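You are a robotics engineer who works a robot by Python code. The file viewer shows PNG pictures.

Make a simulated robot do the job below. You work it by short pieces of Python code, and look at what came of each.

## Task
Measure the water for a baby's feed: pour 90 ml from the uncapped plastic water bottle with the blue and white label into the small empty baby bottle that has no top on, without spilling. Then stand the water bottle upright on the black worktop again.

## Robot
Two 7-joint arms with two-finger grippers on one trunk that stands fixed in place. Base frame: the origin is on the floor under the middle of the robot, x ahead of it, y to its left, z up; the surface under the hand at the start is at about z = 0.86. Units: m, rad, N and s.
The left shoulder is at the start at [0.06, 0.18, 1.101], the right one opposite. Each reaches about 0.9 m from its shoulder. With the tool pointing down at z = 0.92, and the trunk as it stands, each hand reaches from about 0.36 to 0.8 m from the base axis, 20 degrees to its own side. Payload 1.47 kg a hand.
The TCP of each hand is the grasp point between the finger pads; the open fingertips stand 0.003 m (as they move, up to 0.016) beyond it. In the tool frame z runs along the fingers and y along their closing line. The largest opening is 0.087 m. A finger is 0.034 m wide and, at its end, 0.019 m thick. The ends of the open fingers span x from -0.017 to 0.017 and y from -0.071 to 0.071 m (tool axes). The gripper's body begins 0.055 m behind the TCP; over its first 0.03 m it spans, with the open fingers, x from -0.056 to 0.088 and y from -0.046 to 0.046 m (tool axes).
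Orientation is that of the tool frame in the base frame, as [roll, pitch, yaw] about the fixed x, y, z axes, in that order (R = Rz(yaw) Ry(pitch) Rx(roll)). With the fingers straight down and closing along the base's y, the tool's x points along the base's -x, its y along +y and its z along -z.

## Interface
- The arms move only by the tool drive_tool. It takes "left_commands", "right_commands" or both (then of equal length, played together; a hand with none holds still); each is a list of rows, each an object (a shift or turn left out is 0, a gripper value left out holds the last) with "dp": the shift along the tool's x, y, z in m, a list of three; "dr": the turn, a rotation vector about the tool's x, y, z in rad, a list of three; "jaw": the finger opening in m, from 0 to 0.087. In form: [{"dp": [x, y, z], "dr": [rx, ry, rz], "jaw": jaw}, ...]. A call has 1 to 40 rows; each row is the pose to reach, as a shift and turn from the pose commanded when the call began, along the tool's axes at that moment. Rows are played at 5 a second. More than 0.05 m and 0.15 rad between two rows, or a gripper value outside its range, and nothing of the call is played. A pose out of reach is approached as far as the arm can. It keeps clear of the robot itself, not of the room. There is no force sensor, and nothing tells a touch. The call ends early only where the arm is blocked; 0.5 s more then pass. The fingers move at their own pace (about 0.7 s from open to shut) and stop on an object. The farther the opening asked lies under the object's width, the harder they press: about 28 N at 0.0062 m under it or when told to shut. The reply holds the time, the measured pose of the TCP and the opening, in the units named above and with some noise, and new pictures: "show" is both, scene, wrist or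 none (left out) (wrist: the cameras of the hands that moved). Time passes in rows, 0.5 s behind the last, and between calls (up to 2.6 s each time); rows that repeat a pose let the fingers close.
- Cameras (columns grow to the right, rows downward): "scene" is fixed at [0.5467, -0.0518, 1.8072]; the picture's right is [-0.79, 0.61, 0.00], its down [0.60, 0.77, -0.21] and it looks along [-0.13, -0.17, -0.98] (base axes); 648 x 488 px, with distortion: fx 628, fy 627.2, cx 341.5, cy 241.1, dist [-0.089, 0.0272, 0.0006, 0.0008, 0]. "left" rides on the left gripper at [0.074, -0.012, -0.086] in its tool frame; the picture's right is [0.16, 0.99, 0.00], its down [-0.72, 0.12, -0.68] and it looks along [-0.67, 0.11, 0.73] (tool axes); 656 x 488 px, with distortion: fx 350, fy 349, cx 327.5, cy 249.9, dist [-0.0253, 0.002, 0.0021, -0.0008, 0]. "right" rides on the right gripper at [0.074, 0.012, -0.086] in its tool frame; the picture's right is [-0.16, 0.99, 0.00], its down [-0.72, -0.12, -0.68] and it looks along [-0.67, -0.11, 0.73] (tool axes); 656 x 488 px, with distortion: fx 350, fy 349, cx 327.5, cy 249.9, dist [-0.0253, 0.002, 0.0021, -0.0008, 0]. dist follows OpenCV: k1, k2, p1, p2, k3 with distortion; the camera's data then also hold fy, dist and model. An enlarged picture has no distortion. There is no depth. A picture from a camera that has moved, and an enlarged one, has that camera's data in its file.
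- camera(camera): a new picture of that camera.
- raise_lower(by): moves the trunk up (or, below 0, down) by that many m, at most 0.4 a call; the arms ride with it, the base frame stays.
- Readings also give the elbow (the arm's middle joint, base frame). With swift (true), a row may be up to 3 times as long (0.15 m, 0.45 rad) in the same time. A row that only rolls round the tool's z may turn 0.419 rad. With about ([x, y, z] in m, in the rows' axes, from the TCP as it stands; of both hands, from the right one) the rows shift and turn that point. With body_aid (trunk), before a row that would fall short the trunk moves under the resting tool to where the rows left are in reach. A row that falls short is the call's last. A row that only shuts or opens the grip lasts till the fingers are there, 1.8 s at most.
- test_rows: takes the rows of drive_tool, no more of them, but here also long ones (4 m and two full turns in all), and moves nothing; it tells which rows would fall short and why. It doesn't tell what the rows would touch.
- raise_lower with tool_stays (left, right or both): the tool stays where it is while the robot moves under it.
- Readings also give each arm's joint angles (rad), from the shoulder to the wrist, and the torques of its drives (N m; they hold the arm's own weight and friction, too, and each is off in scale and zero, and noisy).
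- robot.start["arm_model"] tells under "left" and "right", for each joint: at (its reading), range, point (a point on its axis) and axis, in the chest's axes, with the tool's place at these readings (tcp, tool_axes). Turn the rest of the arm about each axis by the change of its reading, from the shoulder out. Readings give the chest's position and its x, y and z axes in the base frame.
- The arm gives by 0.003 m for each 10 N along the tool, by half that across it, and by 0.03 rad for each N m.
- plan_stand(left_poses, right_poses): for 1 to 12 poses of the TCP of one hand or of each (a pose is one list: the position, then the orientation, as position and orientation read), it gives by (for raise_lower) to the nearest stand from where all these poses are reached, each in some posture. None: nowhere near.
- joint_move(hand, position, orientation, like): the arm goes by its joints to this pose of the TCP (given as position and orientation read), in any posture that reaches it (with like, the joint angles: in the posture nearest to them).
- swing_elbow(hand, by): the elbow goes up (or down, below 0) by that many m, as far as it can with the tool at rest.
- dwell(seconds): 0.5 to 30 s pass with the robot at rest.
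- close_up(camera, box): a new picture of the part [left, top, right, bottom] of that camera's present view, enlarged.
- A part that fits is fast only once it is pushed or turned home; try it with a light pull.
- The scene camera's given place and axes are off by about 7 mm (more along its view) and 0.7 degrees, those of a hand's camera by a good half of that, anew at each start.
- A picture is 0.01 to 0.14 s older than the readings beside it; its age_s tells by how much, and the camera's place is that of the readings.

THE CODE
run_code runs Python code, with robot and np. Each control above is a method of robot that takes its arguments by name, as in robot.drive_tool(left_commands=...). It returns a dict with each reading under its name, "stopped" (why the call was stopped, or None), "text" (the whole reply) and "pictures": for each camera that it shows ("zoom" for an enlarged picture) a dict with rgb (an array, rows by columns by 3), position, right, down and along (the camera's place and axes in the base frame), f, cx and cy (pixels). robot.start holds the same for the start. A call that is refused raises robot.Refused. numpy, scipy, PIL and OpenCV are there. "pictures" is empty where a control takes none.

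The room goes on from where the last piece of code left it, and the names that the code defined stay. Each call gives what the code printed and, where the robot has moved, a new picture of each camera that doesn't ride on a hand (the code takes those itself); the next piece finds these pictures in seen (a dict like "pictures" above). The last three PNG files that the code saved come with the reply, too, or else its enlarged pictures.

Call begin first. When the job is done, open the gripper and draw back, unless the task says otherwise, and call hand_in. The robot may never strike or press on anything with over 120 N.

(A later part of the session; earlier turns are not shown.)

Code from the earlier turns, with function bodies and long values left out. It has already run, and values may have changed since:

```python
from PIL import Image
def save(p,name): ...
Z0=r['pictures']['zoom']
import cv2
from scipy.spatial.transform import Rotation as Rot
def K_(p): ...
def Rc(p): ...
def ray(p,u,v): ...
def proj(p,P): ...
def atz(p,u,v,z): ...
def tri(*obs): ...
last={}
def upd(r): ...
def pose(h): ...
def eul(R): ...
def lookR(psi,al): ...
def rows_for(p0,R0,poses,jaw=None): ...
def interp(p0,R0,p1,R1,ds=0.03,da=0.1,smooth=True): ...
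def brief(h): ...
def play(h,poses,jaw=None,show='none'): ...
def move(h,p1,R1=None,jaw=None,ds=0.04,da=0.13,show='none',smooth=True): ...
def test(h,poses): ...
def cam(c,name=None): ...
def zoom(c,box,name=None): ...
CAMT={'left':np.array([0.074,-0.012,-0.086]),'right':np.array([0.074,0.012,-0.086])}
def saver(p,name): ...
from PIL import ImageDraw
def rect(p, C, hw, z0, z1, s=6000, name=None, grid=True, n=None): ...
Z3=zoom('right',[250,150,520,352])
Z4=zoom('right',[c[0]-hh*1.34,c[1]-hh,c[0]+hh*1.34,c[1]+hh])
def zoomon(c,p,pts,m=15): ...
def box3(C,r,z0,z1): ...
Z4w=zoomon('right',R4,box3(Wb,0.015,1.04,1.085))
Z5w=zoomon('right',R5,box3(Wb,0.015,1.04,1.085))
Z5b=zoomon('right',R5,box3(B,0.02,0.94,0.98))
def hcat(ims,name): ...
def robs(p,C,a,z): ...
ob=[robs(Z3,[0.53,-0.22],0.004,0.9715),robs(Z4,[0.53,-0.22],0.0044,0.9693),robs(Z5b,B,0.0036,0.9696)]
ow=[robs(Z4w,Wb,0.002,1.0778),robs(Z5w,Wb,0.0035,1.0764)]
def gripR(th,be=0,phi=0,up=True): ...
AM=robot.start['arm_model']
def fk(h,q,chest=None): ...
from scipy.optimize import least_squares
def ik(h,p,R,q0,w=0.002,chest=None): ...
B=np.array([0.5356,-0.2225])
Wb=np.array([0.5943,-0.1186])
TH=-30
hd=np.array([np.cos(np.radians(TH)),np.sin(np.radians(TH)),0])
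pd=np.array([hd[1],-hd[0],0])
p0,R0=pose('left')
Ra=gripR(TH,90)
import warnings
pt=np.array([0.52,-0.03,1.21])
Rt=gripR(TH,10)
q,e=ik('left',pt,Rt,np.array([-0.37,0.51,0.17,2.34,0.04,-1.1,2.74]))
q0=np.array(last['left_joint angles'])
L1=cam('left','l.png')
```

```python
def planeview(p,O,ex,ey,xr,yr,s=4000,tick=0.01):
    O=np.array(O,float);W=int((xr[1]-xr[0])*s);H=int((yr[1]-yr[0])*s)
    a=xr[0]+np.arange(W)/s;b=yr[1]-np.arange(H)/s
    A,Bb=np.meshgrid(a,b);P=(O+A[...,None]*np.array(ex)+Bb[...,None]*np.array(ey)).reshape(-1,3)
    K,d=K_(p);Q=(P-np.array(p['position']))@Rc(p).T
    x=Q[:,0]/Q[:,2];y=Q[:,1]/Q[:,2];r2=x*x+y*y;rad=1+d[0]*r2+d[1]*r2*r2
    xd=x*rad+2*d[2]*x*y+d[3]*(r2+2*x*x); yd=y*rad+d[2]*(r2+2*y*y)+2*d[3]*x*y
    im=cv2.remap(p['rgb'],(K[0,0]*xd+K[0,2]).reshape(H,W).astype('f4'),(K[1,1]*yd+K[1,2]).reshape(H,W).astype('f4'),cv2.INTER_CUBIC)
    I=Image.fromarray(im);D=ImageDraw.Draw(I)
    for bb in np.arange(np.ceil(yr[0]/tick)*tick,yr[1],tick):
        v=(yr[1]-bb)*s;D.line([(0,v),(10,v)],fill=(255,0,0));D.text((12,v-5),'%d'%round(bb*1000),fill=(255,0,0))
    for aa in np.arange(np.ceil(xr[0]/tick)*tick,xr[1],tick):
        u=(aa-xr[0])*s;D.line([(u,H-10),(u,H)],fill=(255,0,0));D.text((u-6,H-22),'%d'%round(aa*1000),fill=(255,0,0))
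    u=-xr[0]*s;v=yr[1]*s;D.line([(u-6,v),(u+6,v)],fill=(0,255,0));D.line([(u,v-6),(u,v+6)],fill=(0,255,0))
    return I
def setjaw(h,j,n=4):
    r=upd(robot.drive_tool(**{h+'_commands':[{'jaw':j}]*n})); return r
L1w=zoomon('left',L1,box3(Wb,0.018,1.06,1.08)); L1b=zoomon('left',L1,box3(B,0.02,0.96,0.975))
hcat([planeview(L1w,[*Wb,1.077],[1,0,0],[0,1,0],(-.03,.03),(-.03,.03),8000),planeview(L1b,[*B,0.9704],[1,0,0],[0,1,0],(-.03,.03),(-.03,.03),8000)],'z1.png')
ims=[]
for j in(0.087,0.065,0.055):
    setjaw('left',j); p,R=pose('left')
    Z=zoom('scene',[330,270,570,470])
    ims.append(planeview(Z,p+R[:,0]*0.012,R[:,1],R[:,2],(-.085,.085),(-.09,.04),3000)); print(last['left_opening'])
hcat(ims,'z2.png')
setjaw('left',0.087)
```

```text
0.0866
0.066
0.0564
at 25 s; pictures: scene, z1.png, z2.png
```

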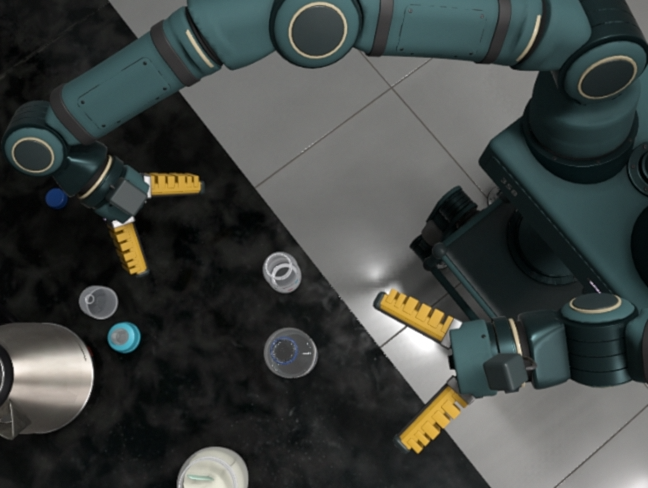

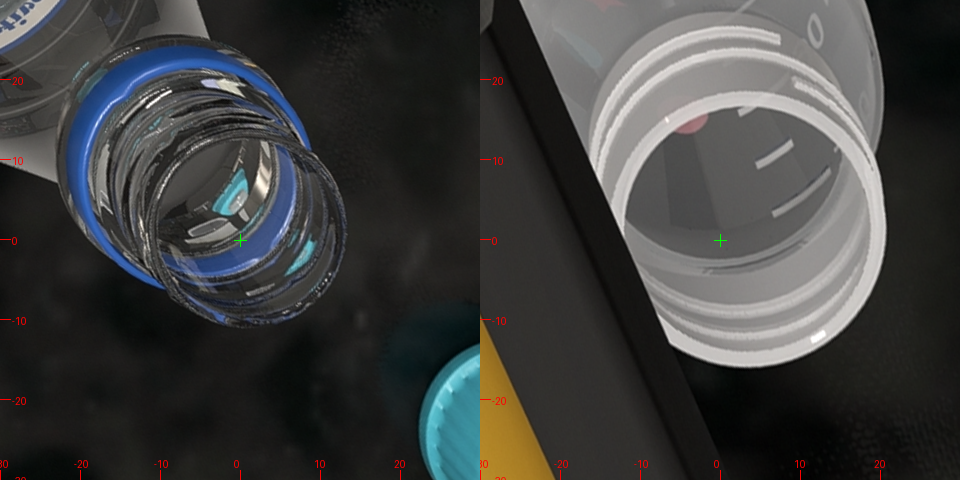

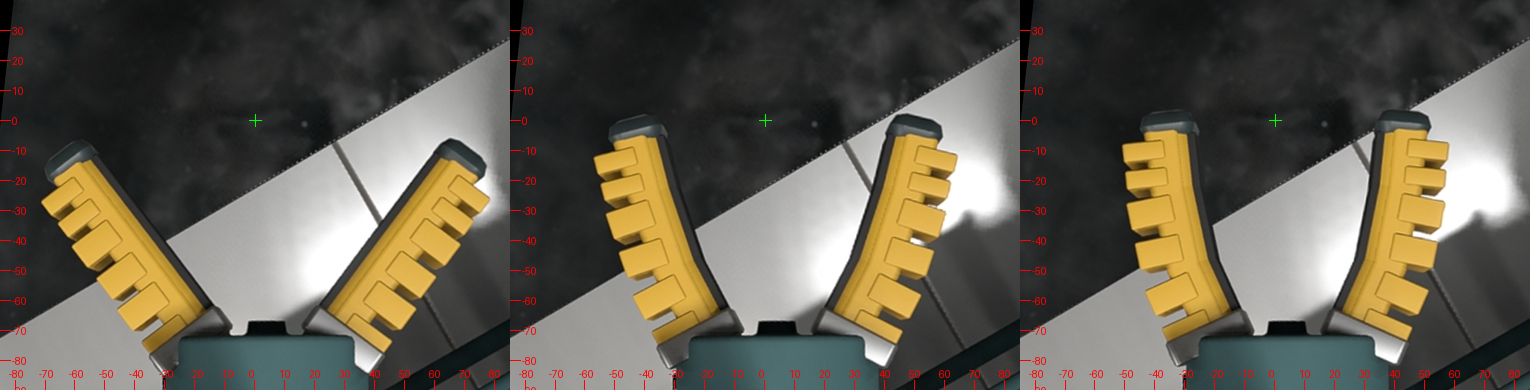

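```python
Wb=np.array([0.5948,-0.1182]); ZG=0.948
Rg=gripR(TH)
move('left',np.r_[Wb,1.08]-hd*0.12,Rg)
move('left',np.r_[Wb,ZG]-hd*0.115,Rg,ds=0.03)
print(fk('left',last['left_joint angles'])[:2],pose('left'))
L2=cam('left','l.png'); R6=cam('right'); saver(R6,'r.png')
```

```text
t 27.1 left [0.4893, -0.0579, 1.08] [0.913, -1.569, 1.706] open 0.0875 q [-0.311, 0.653, 0.145, 2.482, -0.056, -1.384, 2.751] elb [0.2943, 0.1948, 1.3785] stopped None
t 28.9 left [0.4964, -0.0601, 0.9477] [0.964, -1.566, 1.658] open 0.0875 q [-0.145, 1.086, 0.143, 2.346, -0.257, -1.644, 2.642] elb [0.3961, 0.1747, 1.2492] stopped None
(array([ 0.4947, -0.0596,  0.9473]), array([[-0.0005, -0.4993,  0.8665],
       [ 0.0045, -0.8664, -0.4993],
       [ 1.    ,  0.0037,  0.0027]])) (array([ 0.4964, -0.0601,  0.9477]), array([[-0.0004, -0.4965,  0.868 ],
       [ 0.0048, -0.868 , -0.4965],
       [ 1.    ,  0.0039,  0.0027]]))
at 29 s; pictures: scene, l.png, r.png
```

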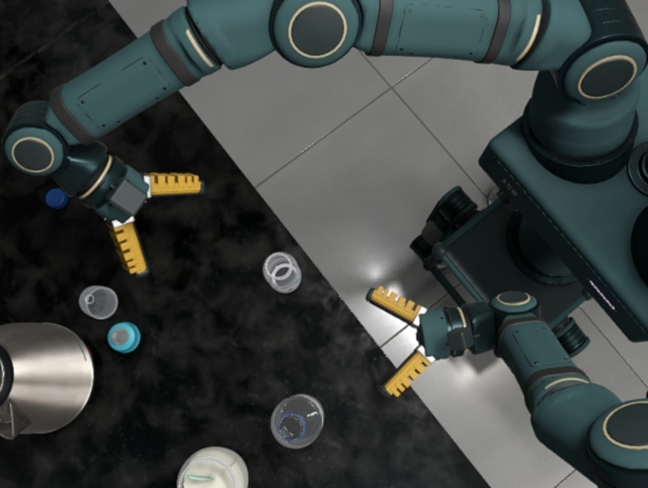

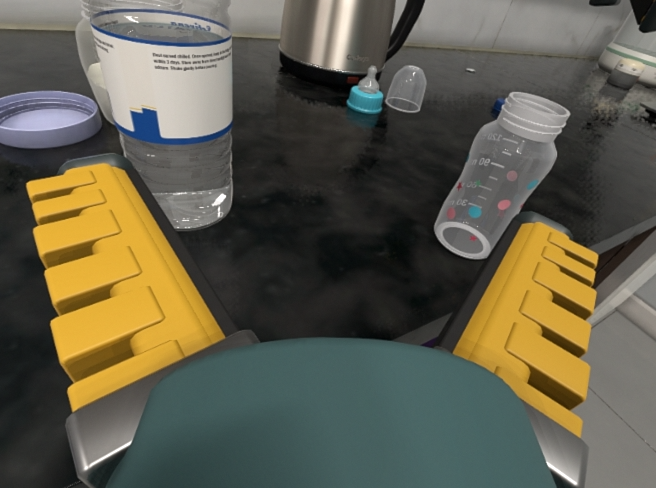

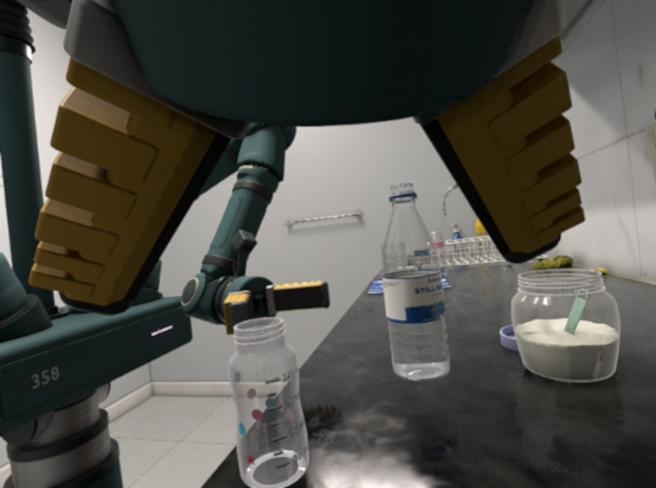

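```python
Za=zoom('scene',[200,230,400,470]); 
upd(robot.dwell(seconds=2))
Zb=zoom('scene',[200,230,400,470]);
hcat([Image.fromarray(Za['rgb']),Image.fromarray(Zb['rgb'])],'z1.png')
R6=cam('right'); L2=cam('left')
S=cam('scene')
W2,e=tri((R6,655-402,487-186),(S,291,427)); print(W2,e)
Z6w=zoomon('right',R6,box3(W2,0.035,0.85,1.085))
Z6m=zoomon('right',R6,box3(W2,0.018,1.04,1.085))
Z6b=zoomon('right',R6,box3(B,0.02,0.94,0.98))
L2w=zoomon('left',L2,box3(W2,0.035,0.86,0.98))
hcat([rect(Z6w,W2,0.06,0.84,1.10,s=3500),rect(L2w,W2,0.06,0.82,1.0,s=5000)],'z2.png')
hcat([rect(Z6m,W2,0.025,1.04,1.09,s=8000),rect(Z6b,B,0.025,0.94,0.99,s=8000)],'z3.png')
```

```text
[ 0.6349 -0.0407  1.0736] [0.0073, 0.0073]
at 31 s; pictures: scene, z1.png, z2.png, z3.png
```

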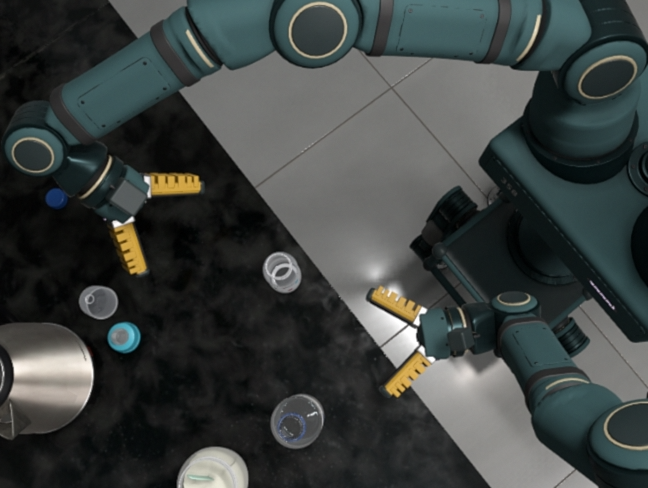

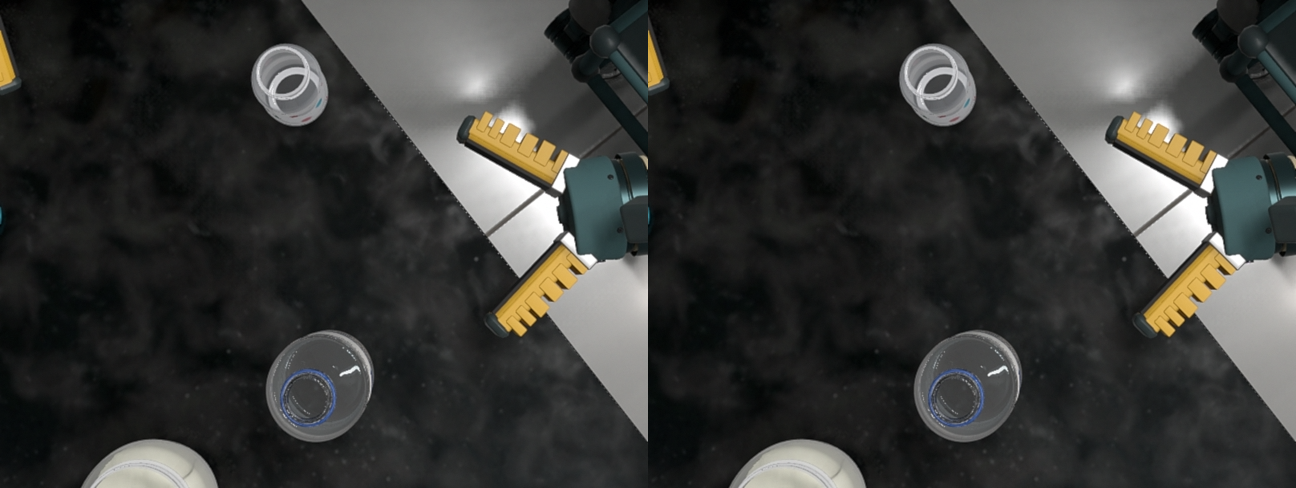

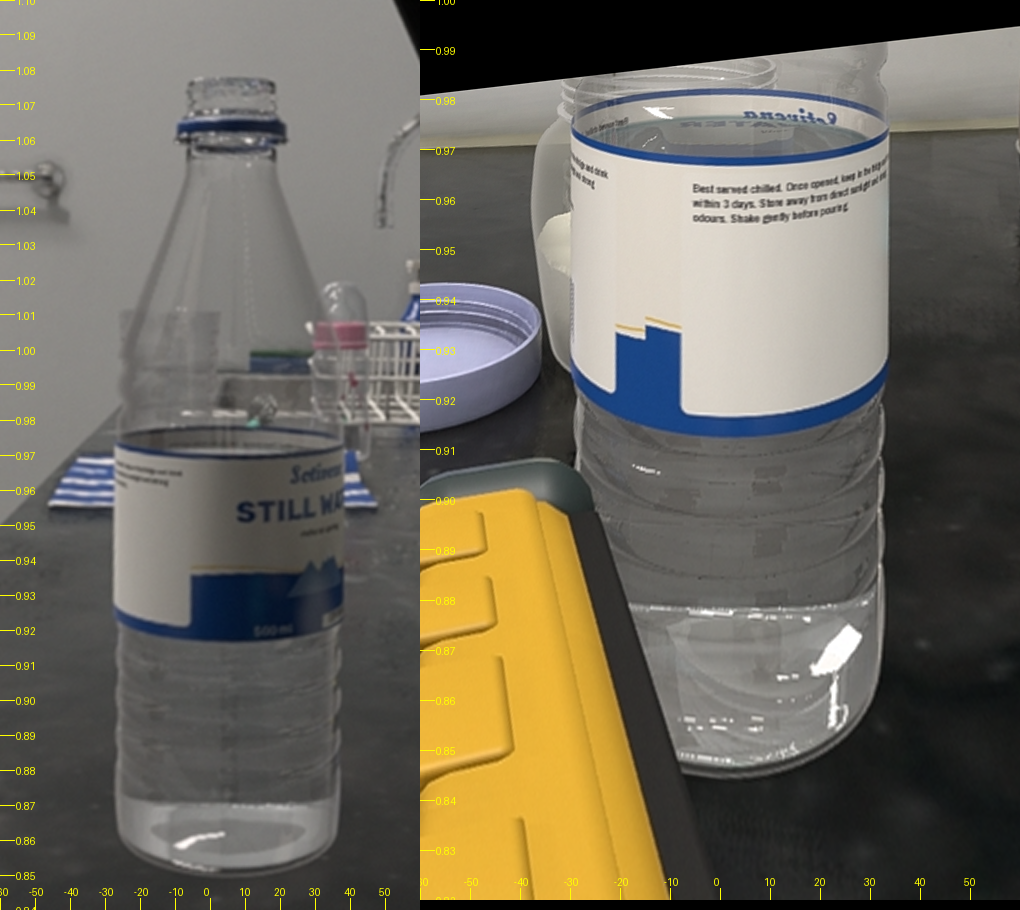

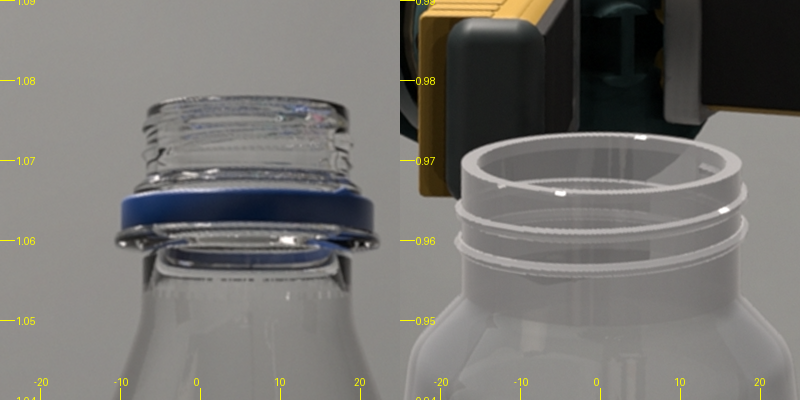

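```python
def tri2(*obs):
    A=np.zeros((2,2));b=np.zeros(2)
    for p,u,v in obs:
        o,w=ray(p,u,v);o=o[:2];w=w[:2]/np.linalg.norm(w[:2]);M=np.eye(2)-np.outer(w,w);A+=M;b+=M@o
    return np.linalg.solve(A,b)
Wn=tri2(robs(Z6m,W2,0.0059,1.0766),robs(L2w,W2,0.002,0.95)); print(Wn)
move('left',np.r_[Wn,ZG]-hd*0.115,Rg,ds=0.03)
move('left',np.r_[Wn,ZG]-hd*0.065,Rg,ds=0.02)
L3=cam('left','l.png'); R7=cam('right')
hcat([rect(L3,Wn,0.06,0.84,1.0,s=4000),rect(R7,Wn,0.06,0.84,1.1,s=2500)],'z2.png')
```

```text
[ 0.6409 -0.0438]
t 32.3 left [0.5402, 0.0139, 0.9475] [1.248, -1.567, 1.37] open 0.0875 q [0.038, 0.986, 0.082, 2.3, -0.469, -1.496, 2.712] elb [0.383, 0.2455, 1.2577] stopped None
t 33.6 left [0.5857, -0.0124, 0.9482] [-2.252, -1.56, -1.411] open 0.0875 q [0.007, 1.014, 0.122, 2.145, -0.417, -1.365, 2.726] elb [0.3914, 0.2348, 1.2523] stopped None
at 34 s; pictures: scene, l.png, z2.png
```

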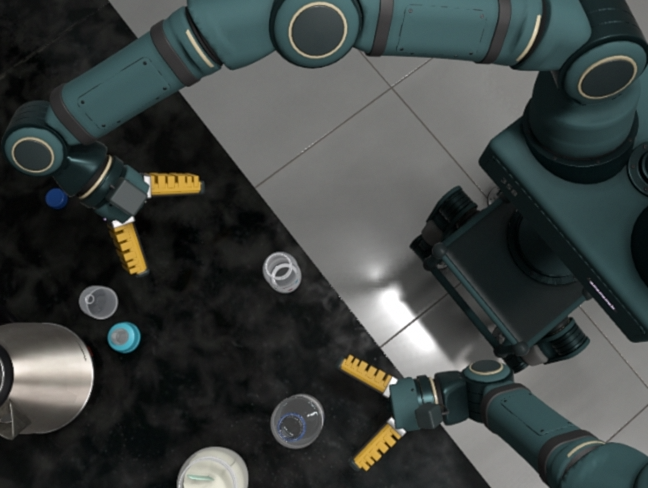

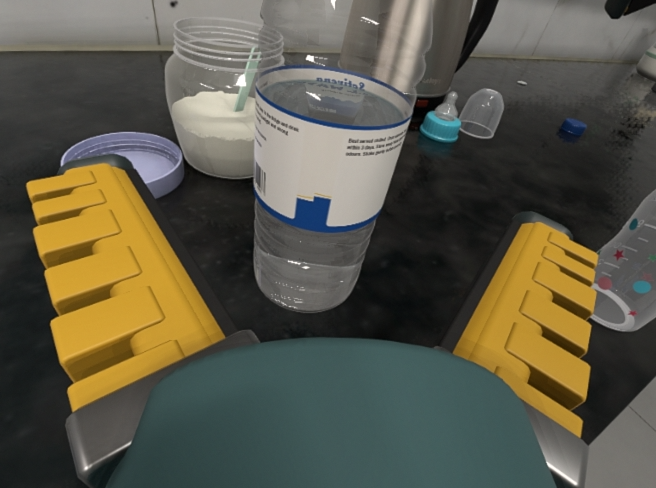

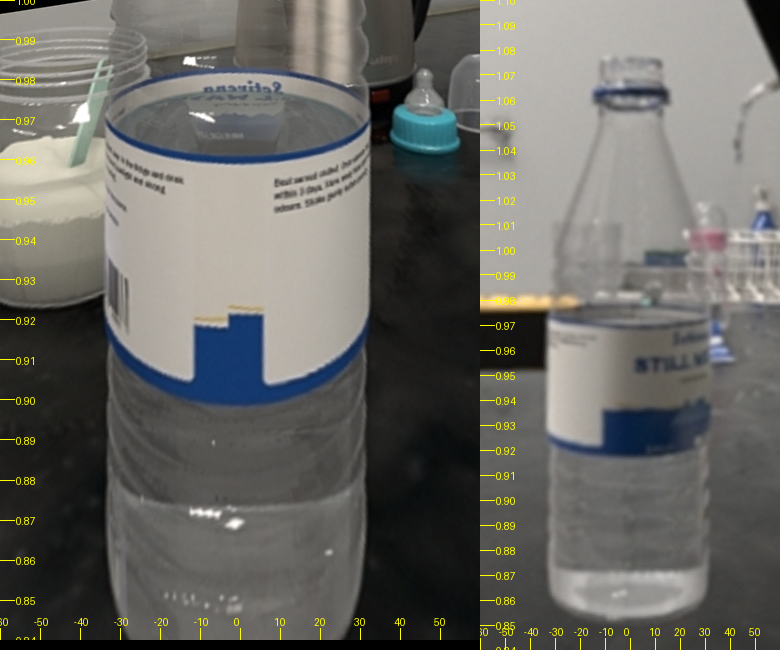

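```python
move('left',np.r_[Wn,ZG]+hd*0.004,Rg,ds=0.018)
La=cam('left')
S=cam('scene')
Za=zoom('scene',[235,360,395,480])
for j in(0.076,0.070,0.066):
    setjaw('left',j,2); print(j,last['left_opening'])
Zb=zoom('scene',[235,360,395,480])
setjaw('left',0.061,4); print(last['left_opening'])
Zc=zoom('scene',[235,360,395,480])
hcat([Image.fromarray(z['rgb']) for z in(Za,Zb,Zc)],'z1.png')
L4=cam('left','l.png'); brief('left')
```

```text
t 35.2 left [0.6445, -0.0454, 0.9484] [1.052, -1.567, 1.569] open 0.0875 q [0.035, 1.094, 0.232, 1.929, -0.396, -1.201, 2.697] elb [0.3987, 0.2306, 1.2278] stopped None
0.076 0.0768
0.07 0.0708
0.066 0.0668
0.0619
t 39.5 left [0.6445, -0.0452, 0.9481] [0.958, -1.566, 1.657] open 0.0619 q [0.037, 1.093, 0.232, 1.929, -0.405, -1.197, 2.7] elb [0.3992, 0.2299, 1.2246] stopped None
at 40 s; pictures: scene, z1.png, l.png
```

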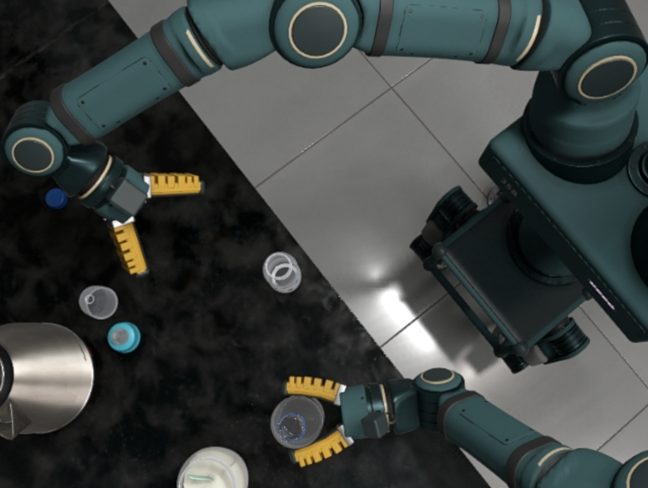

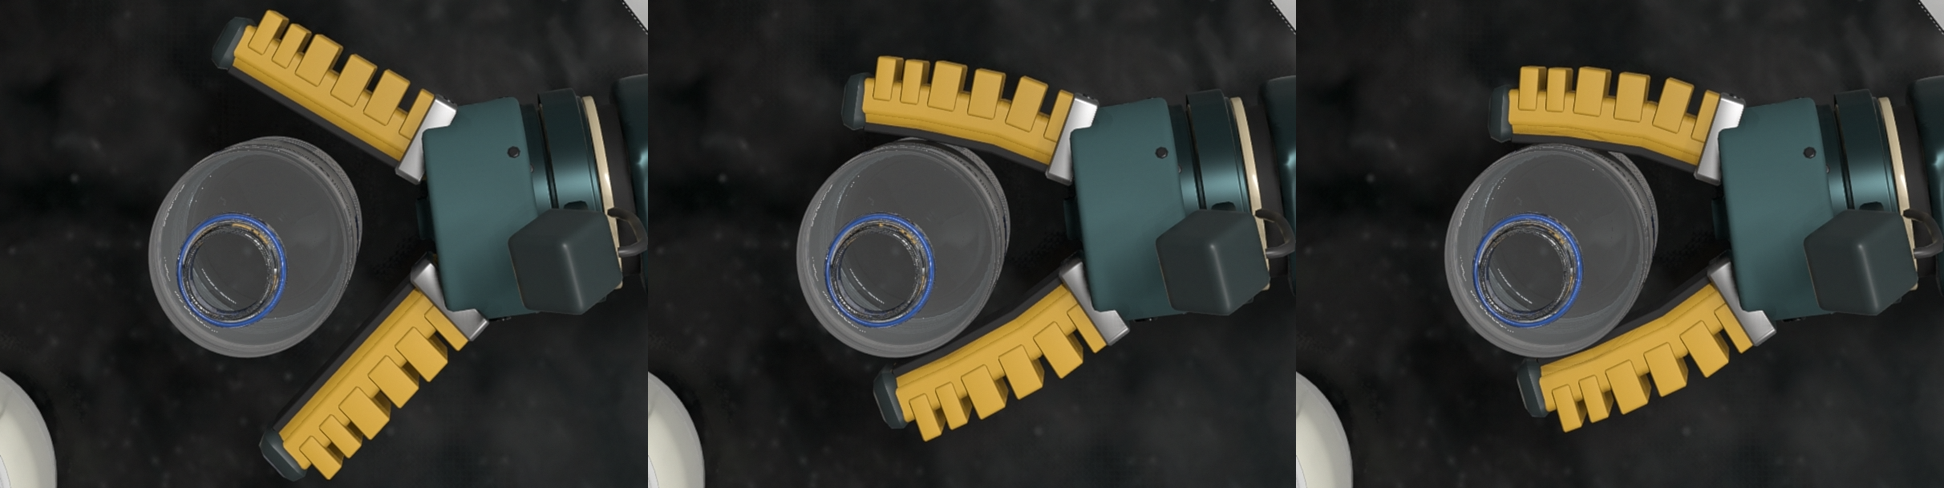

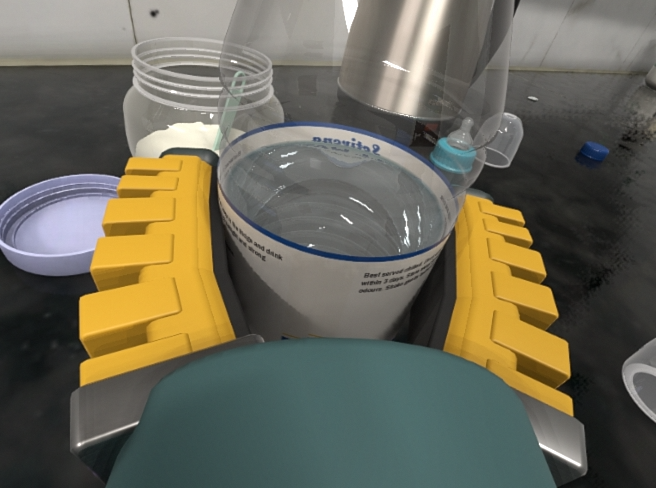

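```python
setjaw('left',0.056,4); print(last['left_opening'],last['left_joint torques'])
Zc=zoom('scene',[235,360,395,480])
L5=cam('left')
hcat([Image.fromarray(Zc['rgb']),Image.fromarray(L5['rgb'])],'z1.png'); brief('left')
```

```text
0.0612 [-7.89, -19.57, 5.87, -2.08, -0.57, -1.09, 0.05]
t 40.9 left [0.645, -0.0455, 0.9482] [0.723, -1.563, 1.892] open 0.0612 q [0.037, 1.094, 0.232, 1.927, -0.405, -1.197, 2.7] elb [0.3996, 0.2314, 1.2271] stopped None
at 41 s; pictures: scene, z1.png
```

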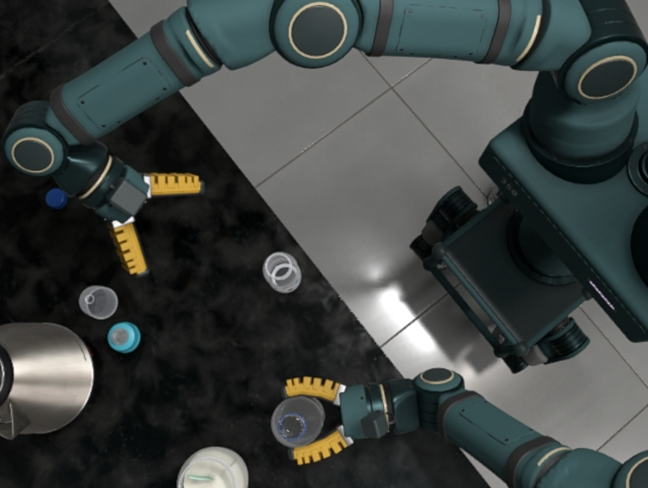

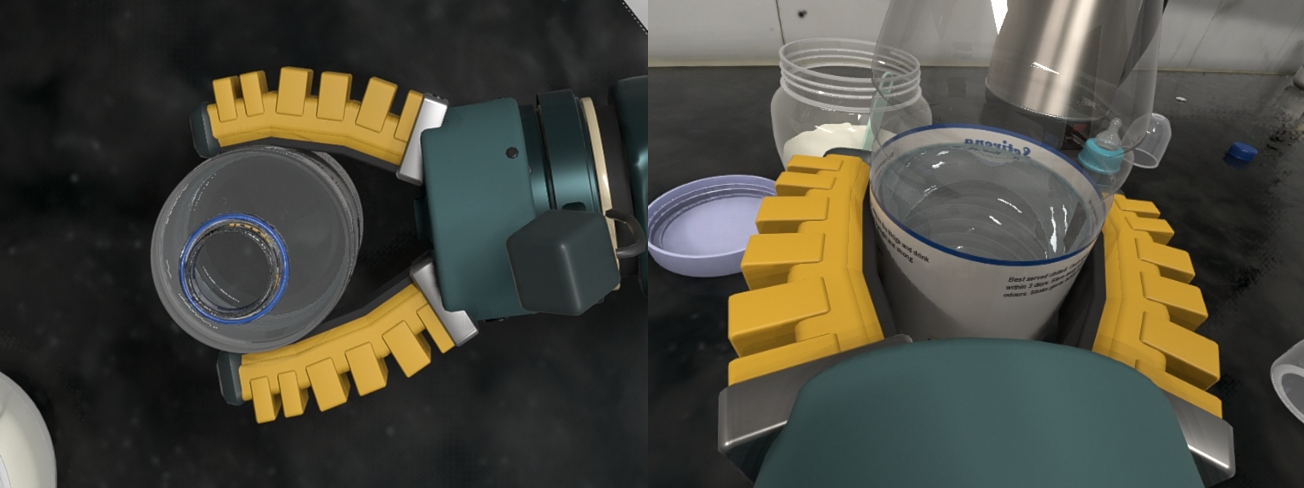

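```python
pg,Rg0=pose('left')
R8=cam('right'); Z8=zoomon('right',R8,box3(Wn,0.018,1.04,1.085))
move('left',pg+[0,0,0.035],Rg,ds=0.012)
upd(robot.dwell(seconds=1.0)); brief('left'); print(last['left_joint torques'])
R9=cam('right'); Z9=zoomon('right',R9,box3(Wn,0.018,1.075,1.12)); Z9f=zoomon('right',R9,box3(Wn,0.03,0.88,1.12))
L6=cam('left','l.png')
hcat([rect(Z8,Wn,0.025,1.04,1.09,s=8000),rect(Z9,Wn,0.025,1.075,1.125,s=8000),rect(Z9f,Wn,0.06,0.85,1.13,s=2500)],'z2.png')
```

```text
t 42.2 left [0.6431, -0.0457, 0.9827] [1.196, -1.567, 1.42] open 0.0612 q [0.031, 1.014, 0.264, 1.965, -0.368, -1.152, 2.693] elb [0.388, 0.2371, 1.2517] stopped None
t 43.2 left [0.6434, -0.0458, 0.983] [-2.328, -1.564, -1.341] open 0.0612 q [0.028, 1.009, 0.26, 1.967, -0.361, -1.143, 2.686] elb [0.3851, 0.2363, 1.2559] stopped None
[-8.63, -21.65, 6.7, -4.14, -0.88, -1.65, -0.04]
at 43 s; pictures: scene, l.png, z2.png
```

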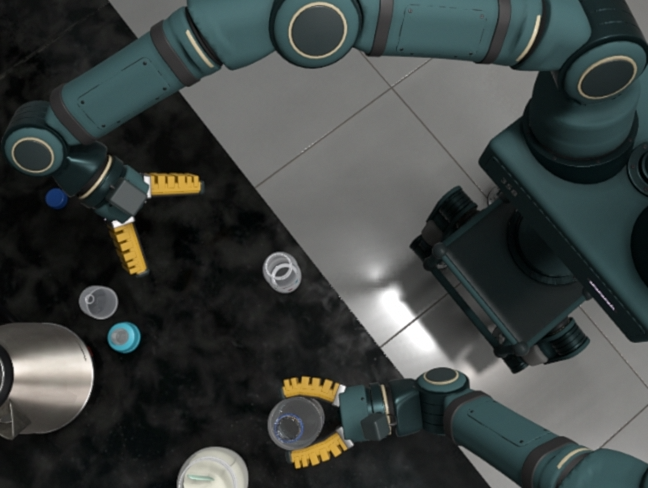

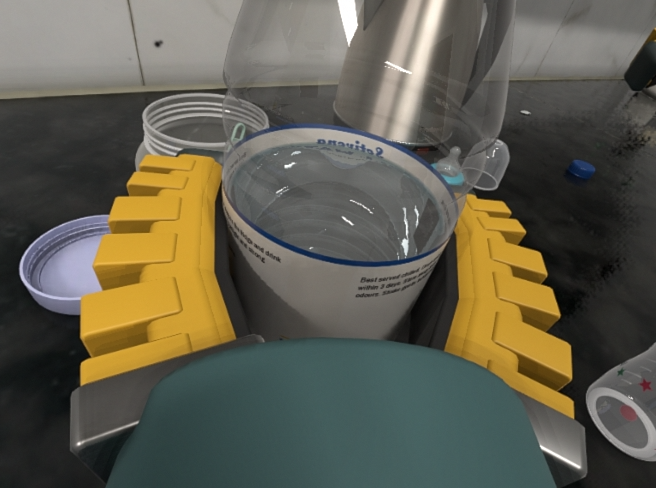

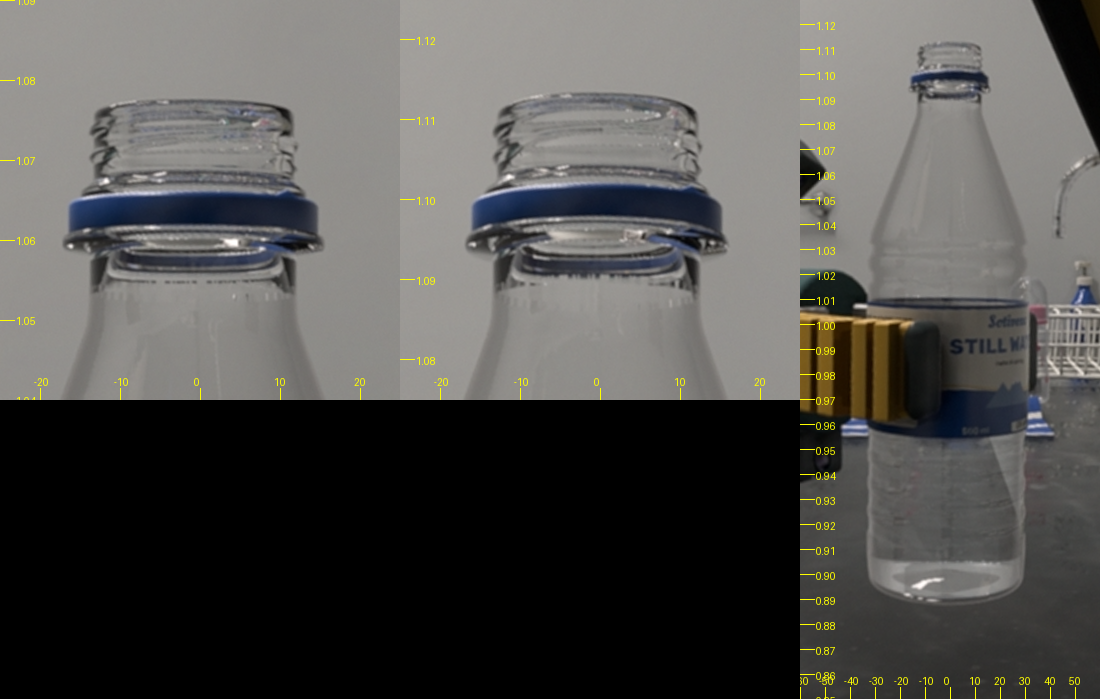

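```python
Hh=0.2165
ss=np.linspace(0.001,Hh,600); dsb=ss[1]-ss[0]
rin=np.interp(ss,[0.001,0.004,0.012,0.139,0.150,0.192,0.198,Hh],[0.026,0.029,0.0315,0.0315,0.0290,0.0125,0.0108,0.0108])
def seg(r,y):
    y=np.clip(y,-r,r); return r*r*np.arccos(-y/r)+y*np.sqrt(r*r-y*y)
def vol(phi,h=0):
    ph=np.radians(phi)
    y=-0.0108+(h+(Hh-ss)*np.cos(ph))/np.sin(ph)
    return seg(rin,y).sum()*dsb*1e6
print('full',(np.pi*rin**2).sum()*dsb*1e6,'V0',(np.pi*rin**2)[ss<0.109].sum()*dsb*1e6)
for ph in range(66,90,2): print(ph,[round(vol(ph,h)) for h in(0,0.002,0.004,0.006,0.008)])
MT=np.array([0.128,0.0,-0.003])   # mouth centre in tool
print('pour side in tool',Rg.T@pd)
LT=MT+np.array([0,0.0120,0])
def pourpose(phi,lip):
    R=gripR(TH,0,phi); return (np.array(lip)-R@LT,R)
print(gripR(TH,0,80)[:,0],pd)
lip0=np.r_[B,0.9704+0.014]-pd*0.003
test('left',[pourpose(30,lip0+[0,0,0.12]-pd*0.04),pourpose(60,lip0+[0,0,0.04]-pd*0.02),pourpose(70,lip0+[0,0,0.01]),pourpose(85,lip0)])
# outline clearance
so=np.array([0,0.0005,0.011,0.012,0.016,0.0165,0.018,0.0185,0.024,0.077,0.2165]); ro=np.array([0.012,0.0135,0.0135,0.016,0.016,0.0167,0.0167,0.013,0.013,0.0328,0.0328])
sd=np.linspace(0,0.2165,500); rd=np.interp(sd,so,ro)
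for phi in(60,65,70,75,80):
    ph=np.radians(phi); back=sd*np.sin(ph)-(rd-0.012)*np.cos(ph); dn=sd*np.cos(ph)+(rd-0.012)*np.sin(ph)
    print(phi,'drop at 15mm back',dn[back<0.016].max().round(4),'at 20',dn[back<0.020].max().round(4),'at 26',dn[back<0.026].max().round(4),'lowest',dn.max().round(3))
```

```text
full 527.2682444012424 V0 333.24012114346823
66 [503, 509, 515, 519, 523]
68 [496, 503, 510, 515, 520]
70 [487, 495, 503, 510, 515]
72 [475, 485, 494, 502, 509]
74 [460, 472, 482, 492, 501]
76 [441, 454, 467, 479, 489]
78 [414, 430, 446, 460, 474]
80 [377, 397, 416, 434, 451]
82 [334, 355, 376, 397, 417]
84 [286, 309, 331, 353, 375]
86 [238, 260, 283, 306, 329]
88 [189, 211, 234, 257, 280]
pour side in tool [0. 1. 0.]
[-0.4924 -0.8529  0.1736] [-0.5   -0.866  0.   ]
every row is in reach
60 drop at 15mm back 0.013 at 20 0.013 at 26 0.0195 lowest 0.126
65 drop at 15mm back 0.0118 at 20 0.0118 at 26 0.0156 lowest 0.11
70 drop at 15mm back 0.0105 at 20 0.0105 at 26 0.0124 lowest 0.094
75 drop at 15mm back 0.0091 at 20 0.0091 at 26 0.0092 lowest 0.076
80 drop at 15mm back 0.0076 at 20 0.0077 at 26 0.0077 lowest 0.058
at 43 s; pictures: scene
```

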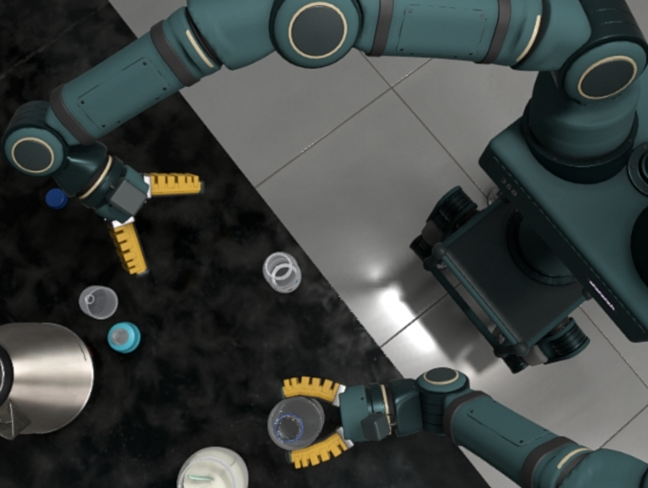

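```python
def viewpose(psi,al,dist,zc,C=None):
    C=B if C is None else C
    R=lookR(psi,al); a=R@np.array([-0.67,-0.11,0.73]); a2=a[:2]/np.linalg.norm(a[:2])
    c=np.r_[C-a2*dist,zc]; return c-R@CAMT['right'],R
pv,Rv=viewpose(138,46,0.235,0.95); print(pv)
move('right',pv+[0,0,0.04],Rv); move('right',pv,Rv)
def pourpath(keys,dphi=4.0,ds=0.015):
    out=[]
    for (f0,l0),(f1,l1) in zip(keys[:-1],keys[1:]):
        n=max(1,int(np.ceil(max(abs(f1-f0)/dphi,np.linalg.norm(np.array(l1)-l0)/ds))))
        for i in range(1,n+1):
            s=i/n; out.append(pourpose(f0+s*(f1-f0),np.array(l0)+s*(np.array(l1)-l0)))
    return out
def state():
    p,R=pose('left'); phi=np.degrees(np.arctan2(R[:,0]@pd,R[2,0])); return phi,p+R@LT
move('left',np.r_[B,1.02]-pd*0.14,Rg,ds=0.02)
f,l=state(); print(f,l)
play('left',pourpath([(0,l),(30,lip0+[0,0,0.12]-pd*0.06),(55,lip0+[0,0,0.055]-pd*0.025),(65,lip0+[0,0,0.03]-pd*0.01)],dphi=3))
brief('left'); print(state())
R10=cam('right'); saver(R10,'r.png'); L7=cam('left','l.png')
```

```text
[ 0.6159 -0.3136  0.9395]
t 44.9 right [0.6143, -0.3125, 0.9784] [-3.139, 0.769, -0.733] open 0.087 q [0.379, 1.157, 0.272, 0.599, -0.173, 1.979, -2.52] elb [0.3848, -0.3306, 1.1656] stopped None
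t 45.6 right [0.6168, -0.3131, 0.9399] [-3.14, 0.77, -0.737] open 0.087 q [0.393, 1.22, 0.264, 0.583, -0.187, 1.936, -2.545] elb [0.3905, -0.3292, 1.1398] stopped None
t 47.3 left [0.6059, -0.102, 1.0208] [1.103, -1.568, 1.521] open 0.0612 q [-0.086, 0.974, 0.33, 2.046, -0.173, -1.206, 2.594] elb [0.3792, 0.2035, 1.2789] stopped None
-0.1425681795819994 [ 0.5974 -0.1106  1.1488]
t 52.1 left [0.6049, -0.1063, 0.9711] [-1.57, -0.442, -2.094] open 0.0612 q [-0.393, 1.066, -0.061, 1.993, -0.145, -1.325, 1.772] elb [0.3737, 0.1116, 1.2815] stopped None
(np.float64(64.67526372612006), array([ 0.5419, -0.2095,  1.015 ]))
at 52 s; pictures: scene, r.png, l.png
```

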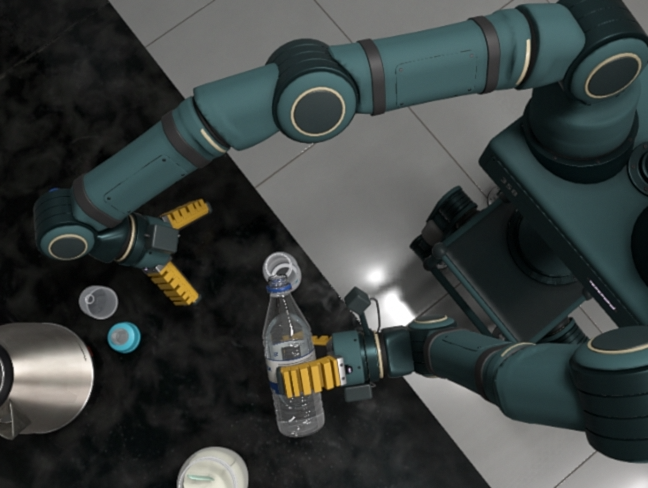

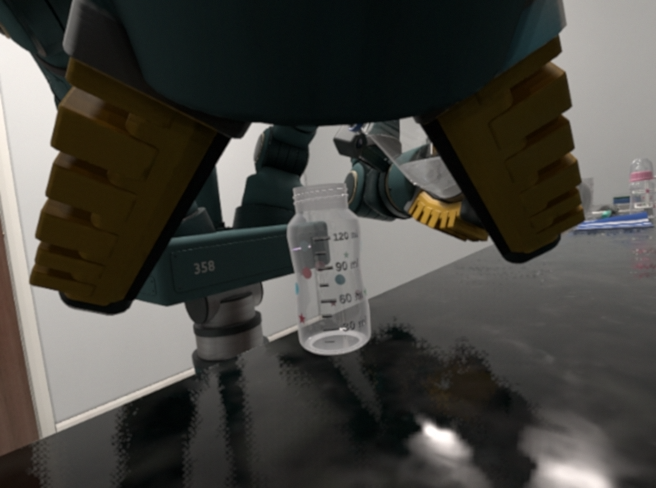

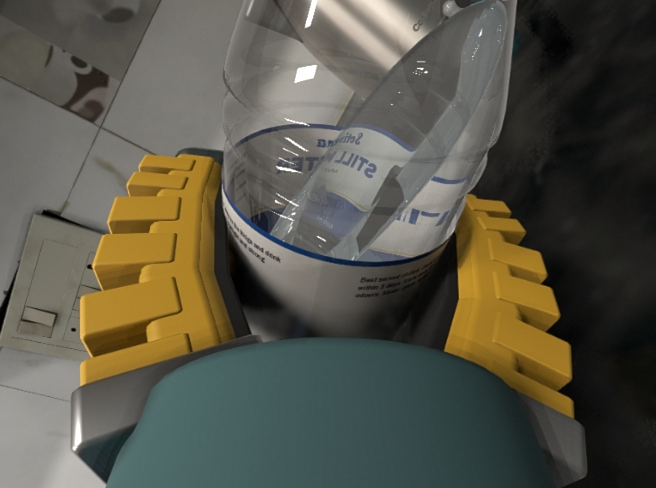

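```python
f,l=state()
play('left',pourpath([(f,l),(74,lip0+[0,0,0.008])],dphi=1.5,ds=0.005))
upd(robot.dwell(seconds=1.0)); print(state())
RV=cam('right')
def sideview(Z,s=6000,z0=0.85,z1=1.03,hw=0.05): return rect(Z,B,hw,z0,z1,s=s)
Zt=zoomon('right',RV,box3(B-pd[:2]*0.015,0.03,0.96,1.02),m=5)
Zs=zoom('scene',[235,235,335,320])
uv=proj(Zs,[[*B,0.97]]);
a=planeview(Zt,np.r_[B,0.9704],-pd,[0,0,1],(-0.03,0.07),(-0.02,0.06),8000)
SO=np.array([-0.0100,0.0041,0]) # scene camera offset
b=planeview(Zs,np.r_[B,0.9704]+SO,-pd,-hd,(-0.03,0.05),(-0.03,0.03),8000)
c=planeview(Zs,np.r_[B,1.003]+SO,-pd,-hd,(-0.03,0.05),(-0.03,0.03),8000)
a.save('z1.png'); hcat([b,c],'z2.png')
```

```text
(np.float64(74.01445798073378), array([ 0.538 , -0.2209,  0.9926]))
at 55 s; pictures: scene, z1.png, z2.png
```

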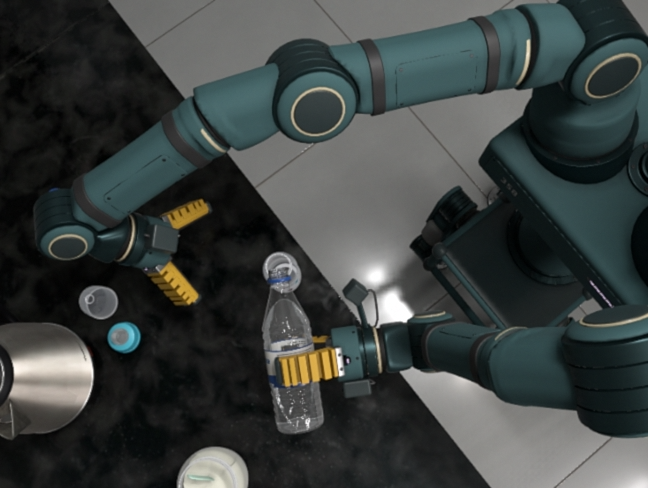

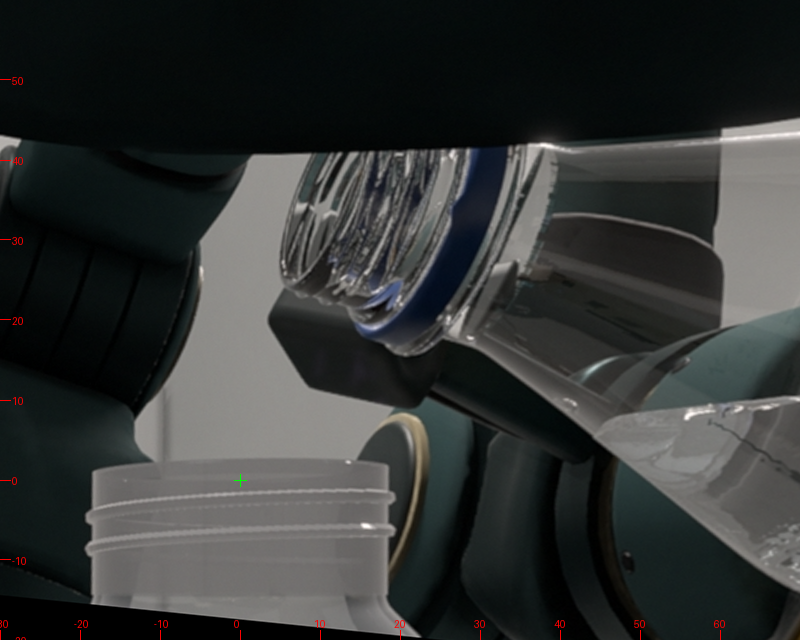

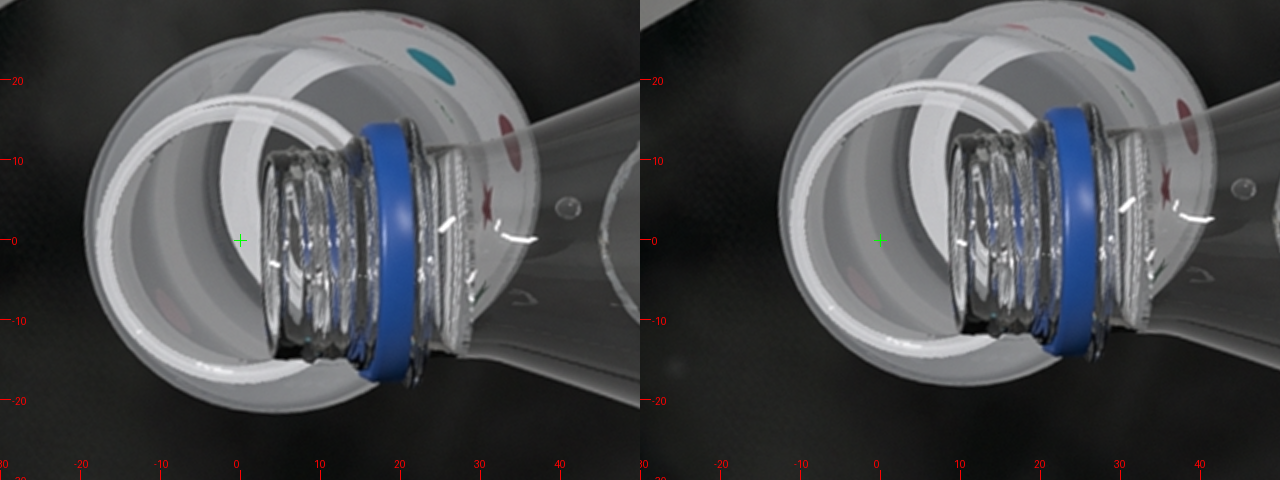

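```python
print([ (h,round(vol(74,h))) for h in(-0.019,-0.017,-0.015)])
LT=np.array([0.125,0.0112,-0.0035])
lip0=np.r_[B,0.9704+0.0135]-pd*0.0025
f,l=state(); print(f,l)
play('left',pourpath([(f,l),(77,lip0+[0,0,0.002]),(79.5,lip0)],dphi=0.6,ds=0.003))
upd(robot.dwell(seconds=1.0)); print(state(),lip0)
def look(name=None,top=True):
    Zt=zoomon('right',RV,box3(B-pd[:2]*0.015,0.03,0.96,1.02),m=5)
    Zl=zoomon('right',RV,box3(B,0.025,0.855,0.985),m=3)
    ims=[planeview(Zt,np.r_[B,0.9704],-pd,[0,0,1],(-0.03,0.06),(-0.02,0.05),8000),rect(Zl,B,0.04,0.845,1.0,s=5000)]
    if top:
        Zs=zoom('scene',[235,235,335,320]); ims.append(planeview(Zs,np.r_[B,0.99]+SO,-pd,-hd,(-0.03,0.05),(-0.035,0.035),6000))
    if name: hcat(ims,name)
    return Zt,Zl
Zt0,Zl0=look('z1.png')
```

```text
[(-0.019, 317), (-0.017, 335), (-0.015, 352)]
74.01445798073378 [ 0.5392 -0.218   0.9926]
(np.float64(79.40027889479971), array([ 0.5357, -0.2193,  0.9824])) [ 0.5368 -0.2203  0.9839]
at 58 s; pictures: scene, z1.png
```

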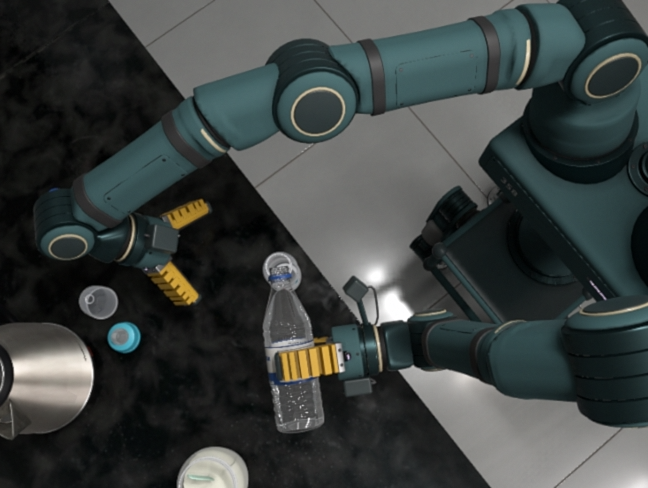

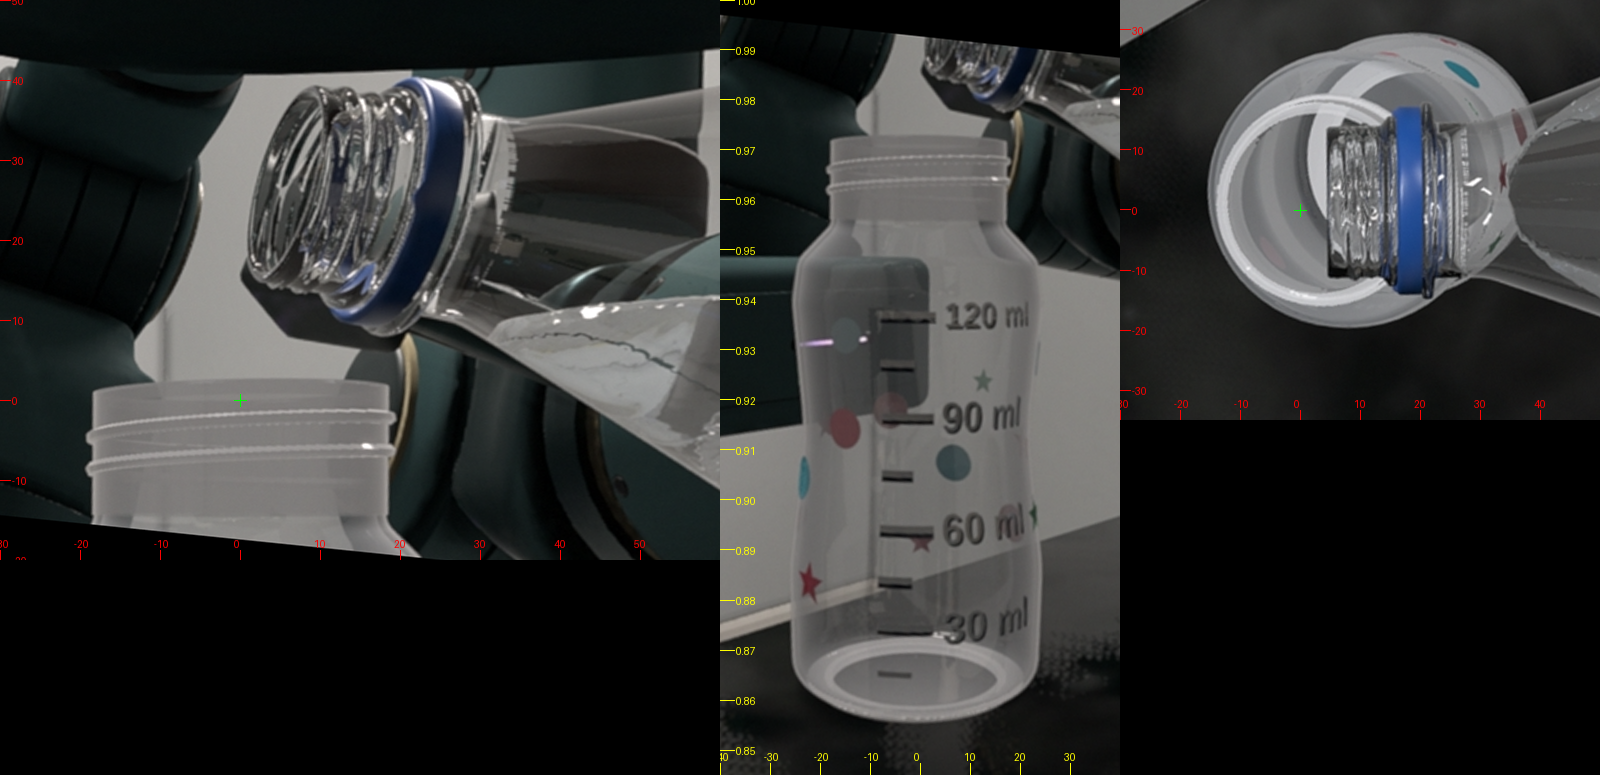

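```python
cum=0.0
def tilt(d,n=None,shift=(0,0,0),hold=0):
    global cum
    n=n or max(1,int(np.ceil(abs(d)/0.5)))
    p,R=pose('left'); sh=R.T@np.array(shift,float)
    rows=[{'dp':(sh*i/n).tolist(),'dr':[0,0,float(np.radians(d)*i/n)]} for i in range(1,n+1)]
    rows+= [rows[-1]]*hold
    r=upd(robot.drive_tool(left_commands=rows,about=LT.tolist())); cum+=d
    if r['stopped']: print(r['text'])
    f,l=state(); print('t',last['t'],'cum',round(cum,2),'phi',round(f,2),'lip',(l-np.r_[B,0.9704])@np.column_stack([-pd,hd,[0,0,1]]))
def frame():
    Z=zoomon('right',RV,box3(B,0.025,0.855,1.005),m=3)
    I=rect(Z,B,0.036,0.85,1.01,s=4000); ImageDraw.Draw(I).text((100,2),'t=%.1f phi=%.1f'%(last['t'],state()[0]),fill=(255,0,0)); return I
fr=[]
tilt(1.5,shift=np.array([0,0,-0.003])+pd*0.001); fr.append(frame())
tilt(1.5); fr.append(frame())
tilt(1.0); fr.append(frame())
look('z1.png')
upd(robot.dwell(seconds=1.0)); fr.append(frame())
upd(robot.dwell(seconds=1.0)); fr.append(frame())
hcat(fr,'z2.png')
```

```text
t 59.0 cum 1.5 phi 81.18 lip [0.0017 0.0002 0.0107]
t 59.9 cum 3.0 phi 82.55 lip [0.0012 0.0009 0.0099]
t 60.6 cum 4.0 phi 83.64 lip [-0.0005 -0.0001  0.0103]
at 64 s; pictures: scene, z1.png, z2.png
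```

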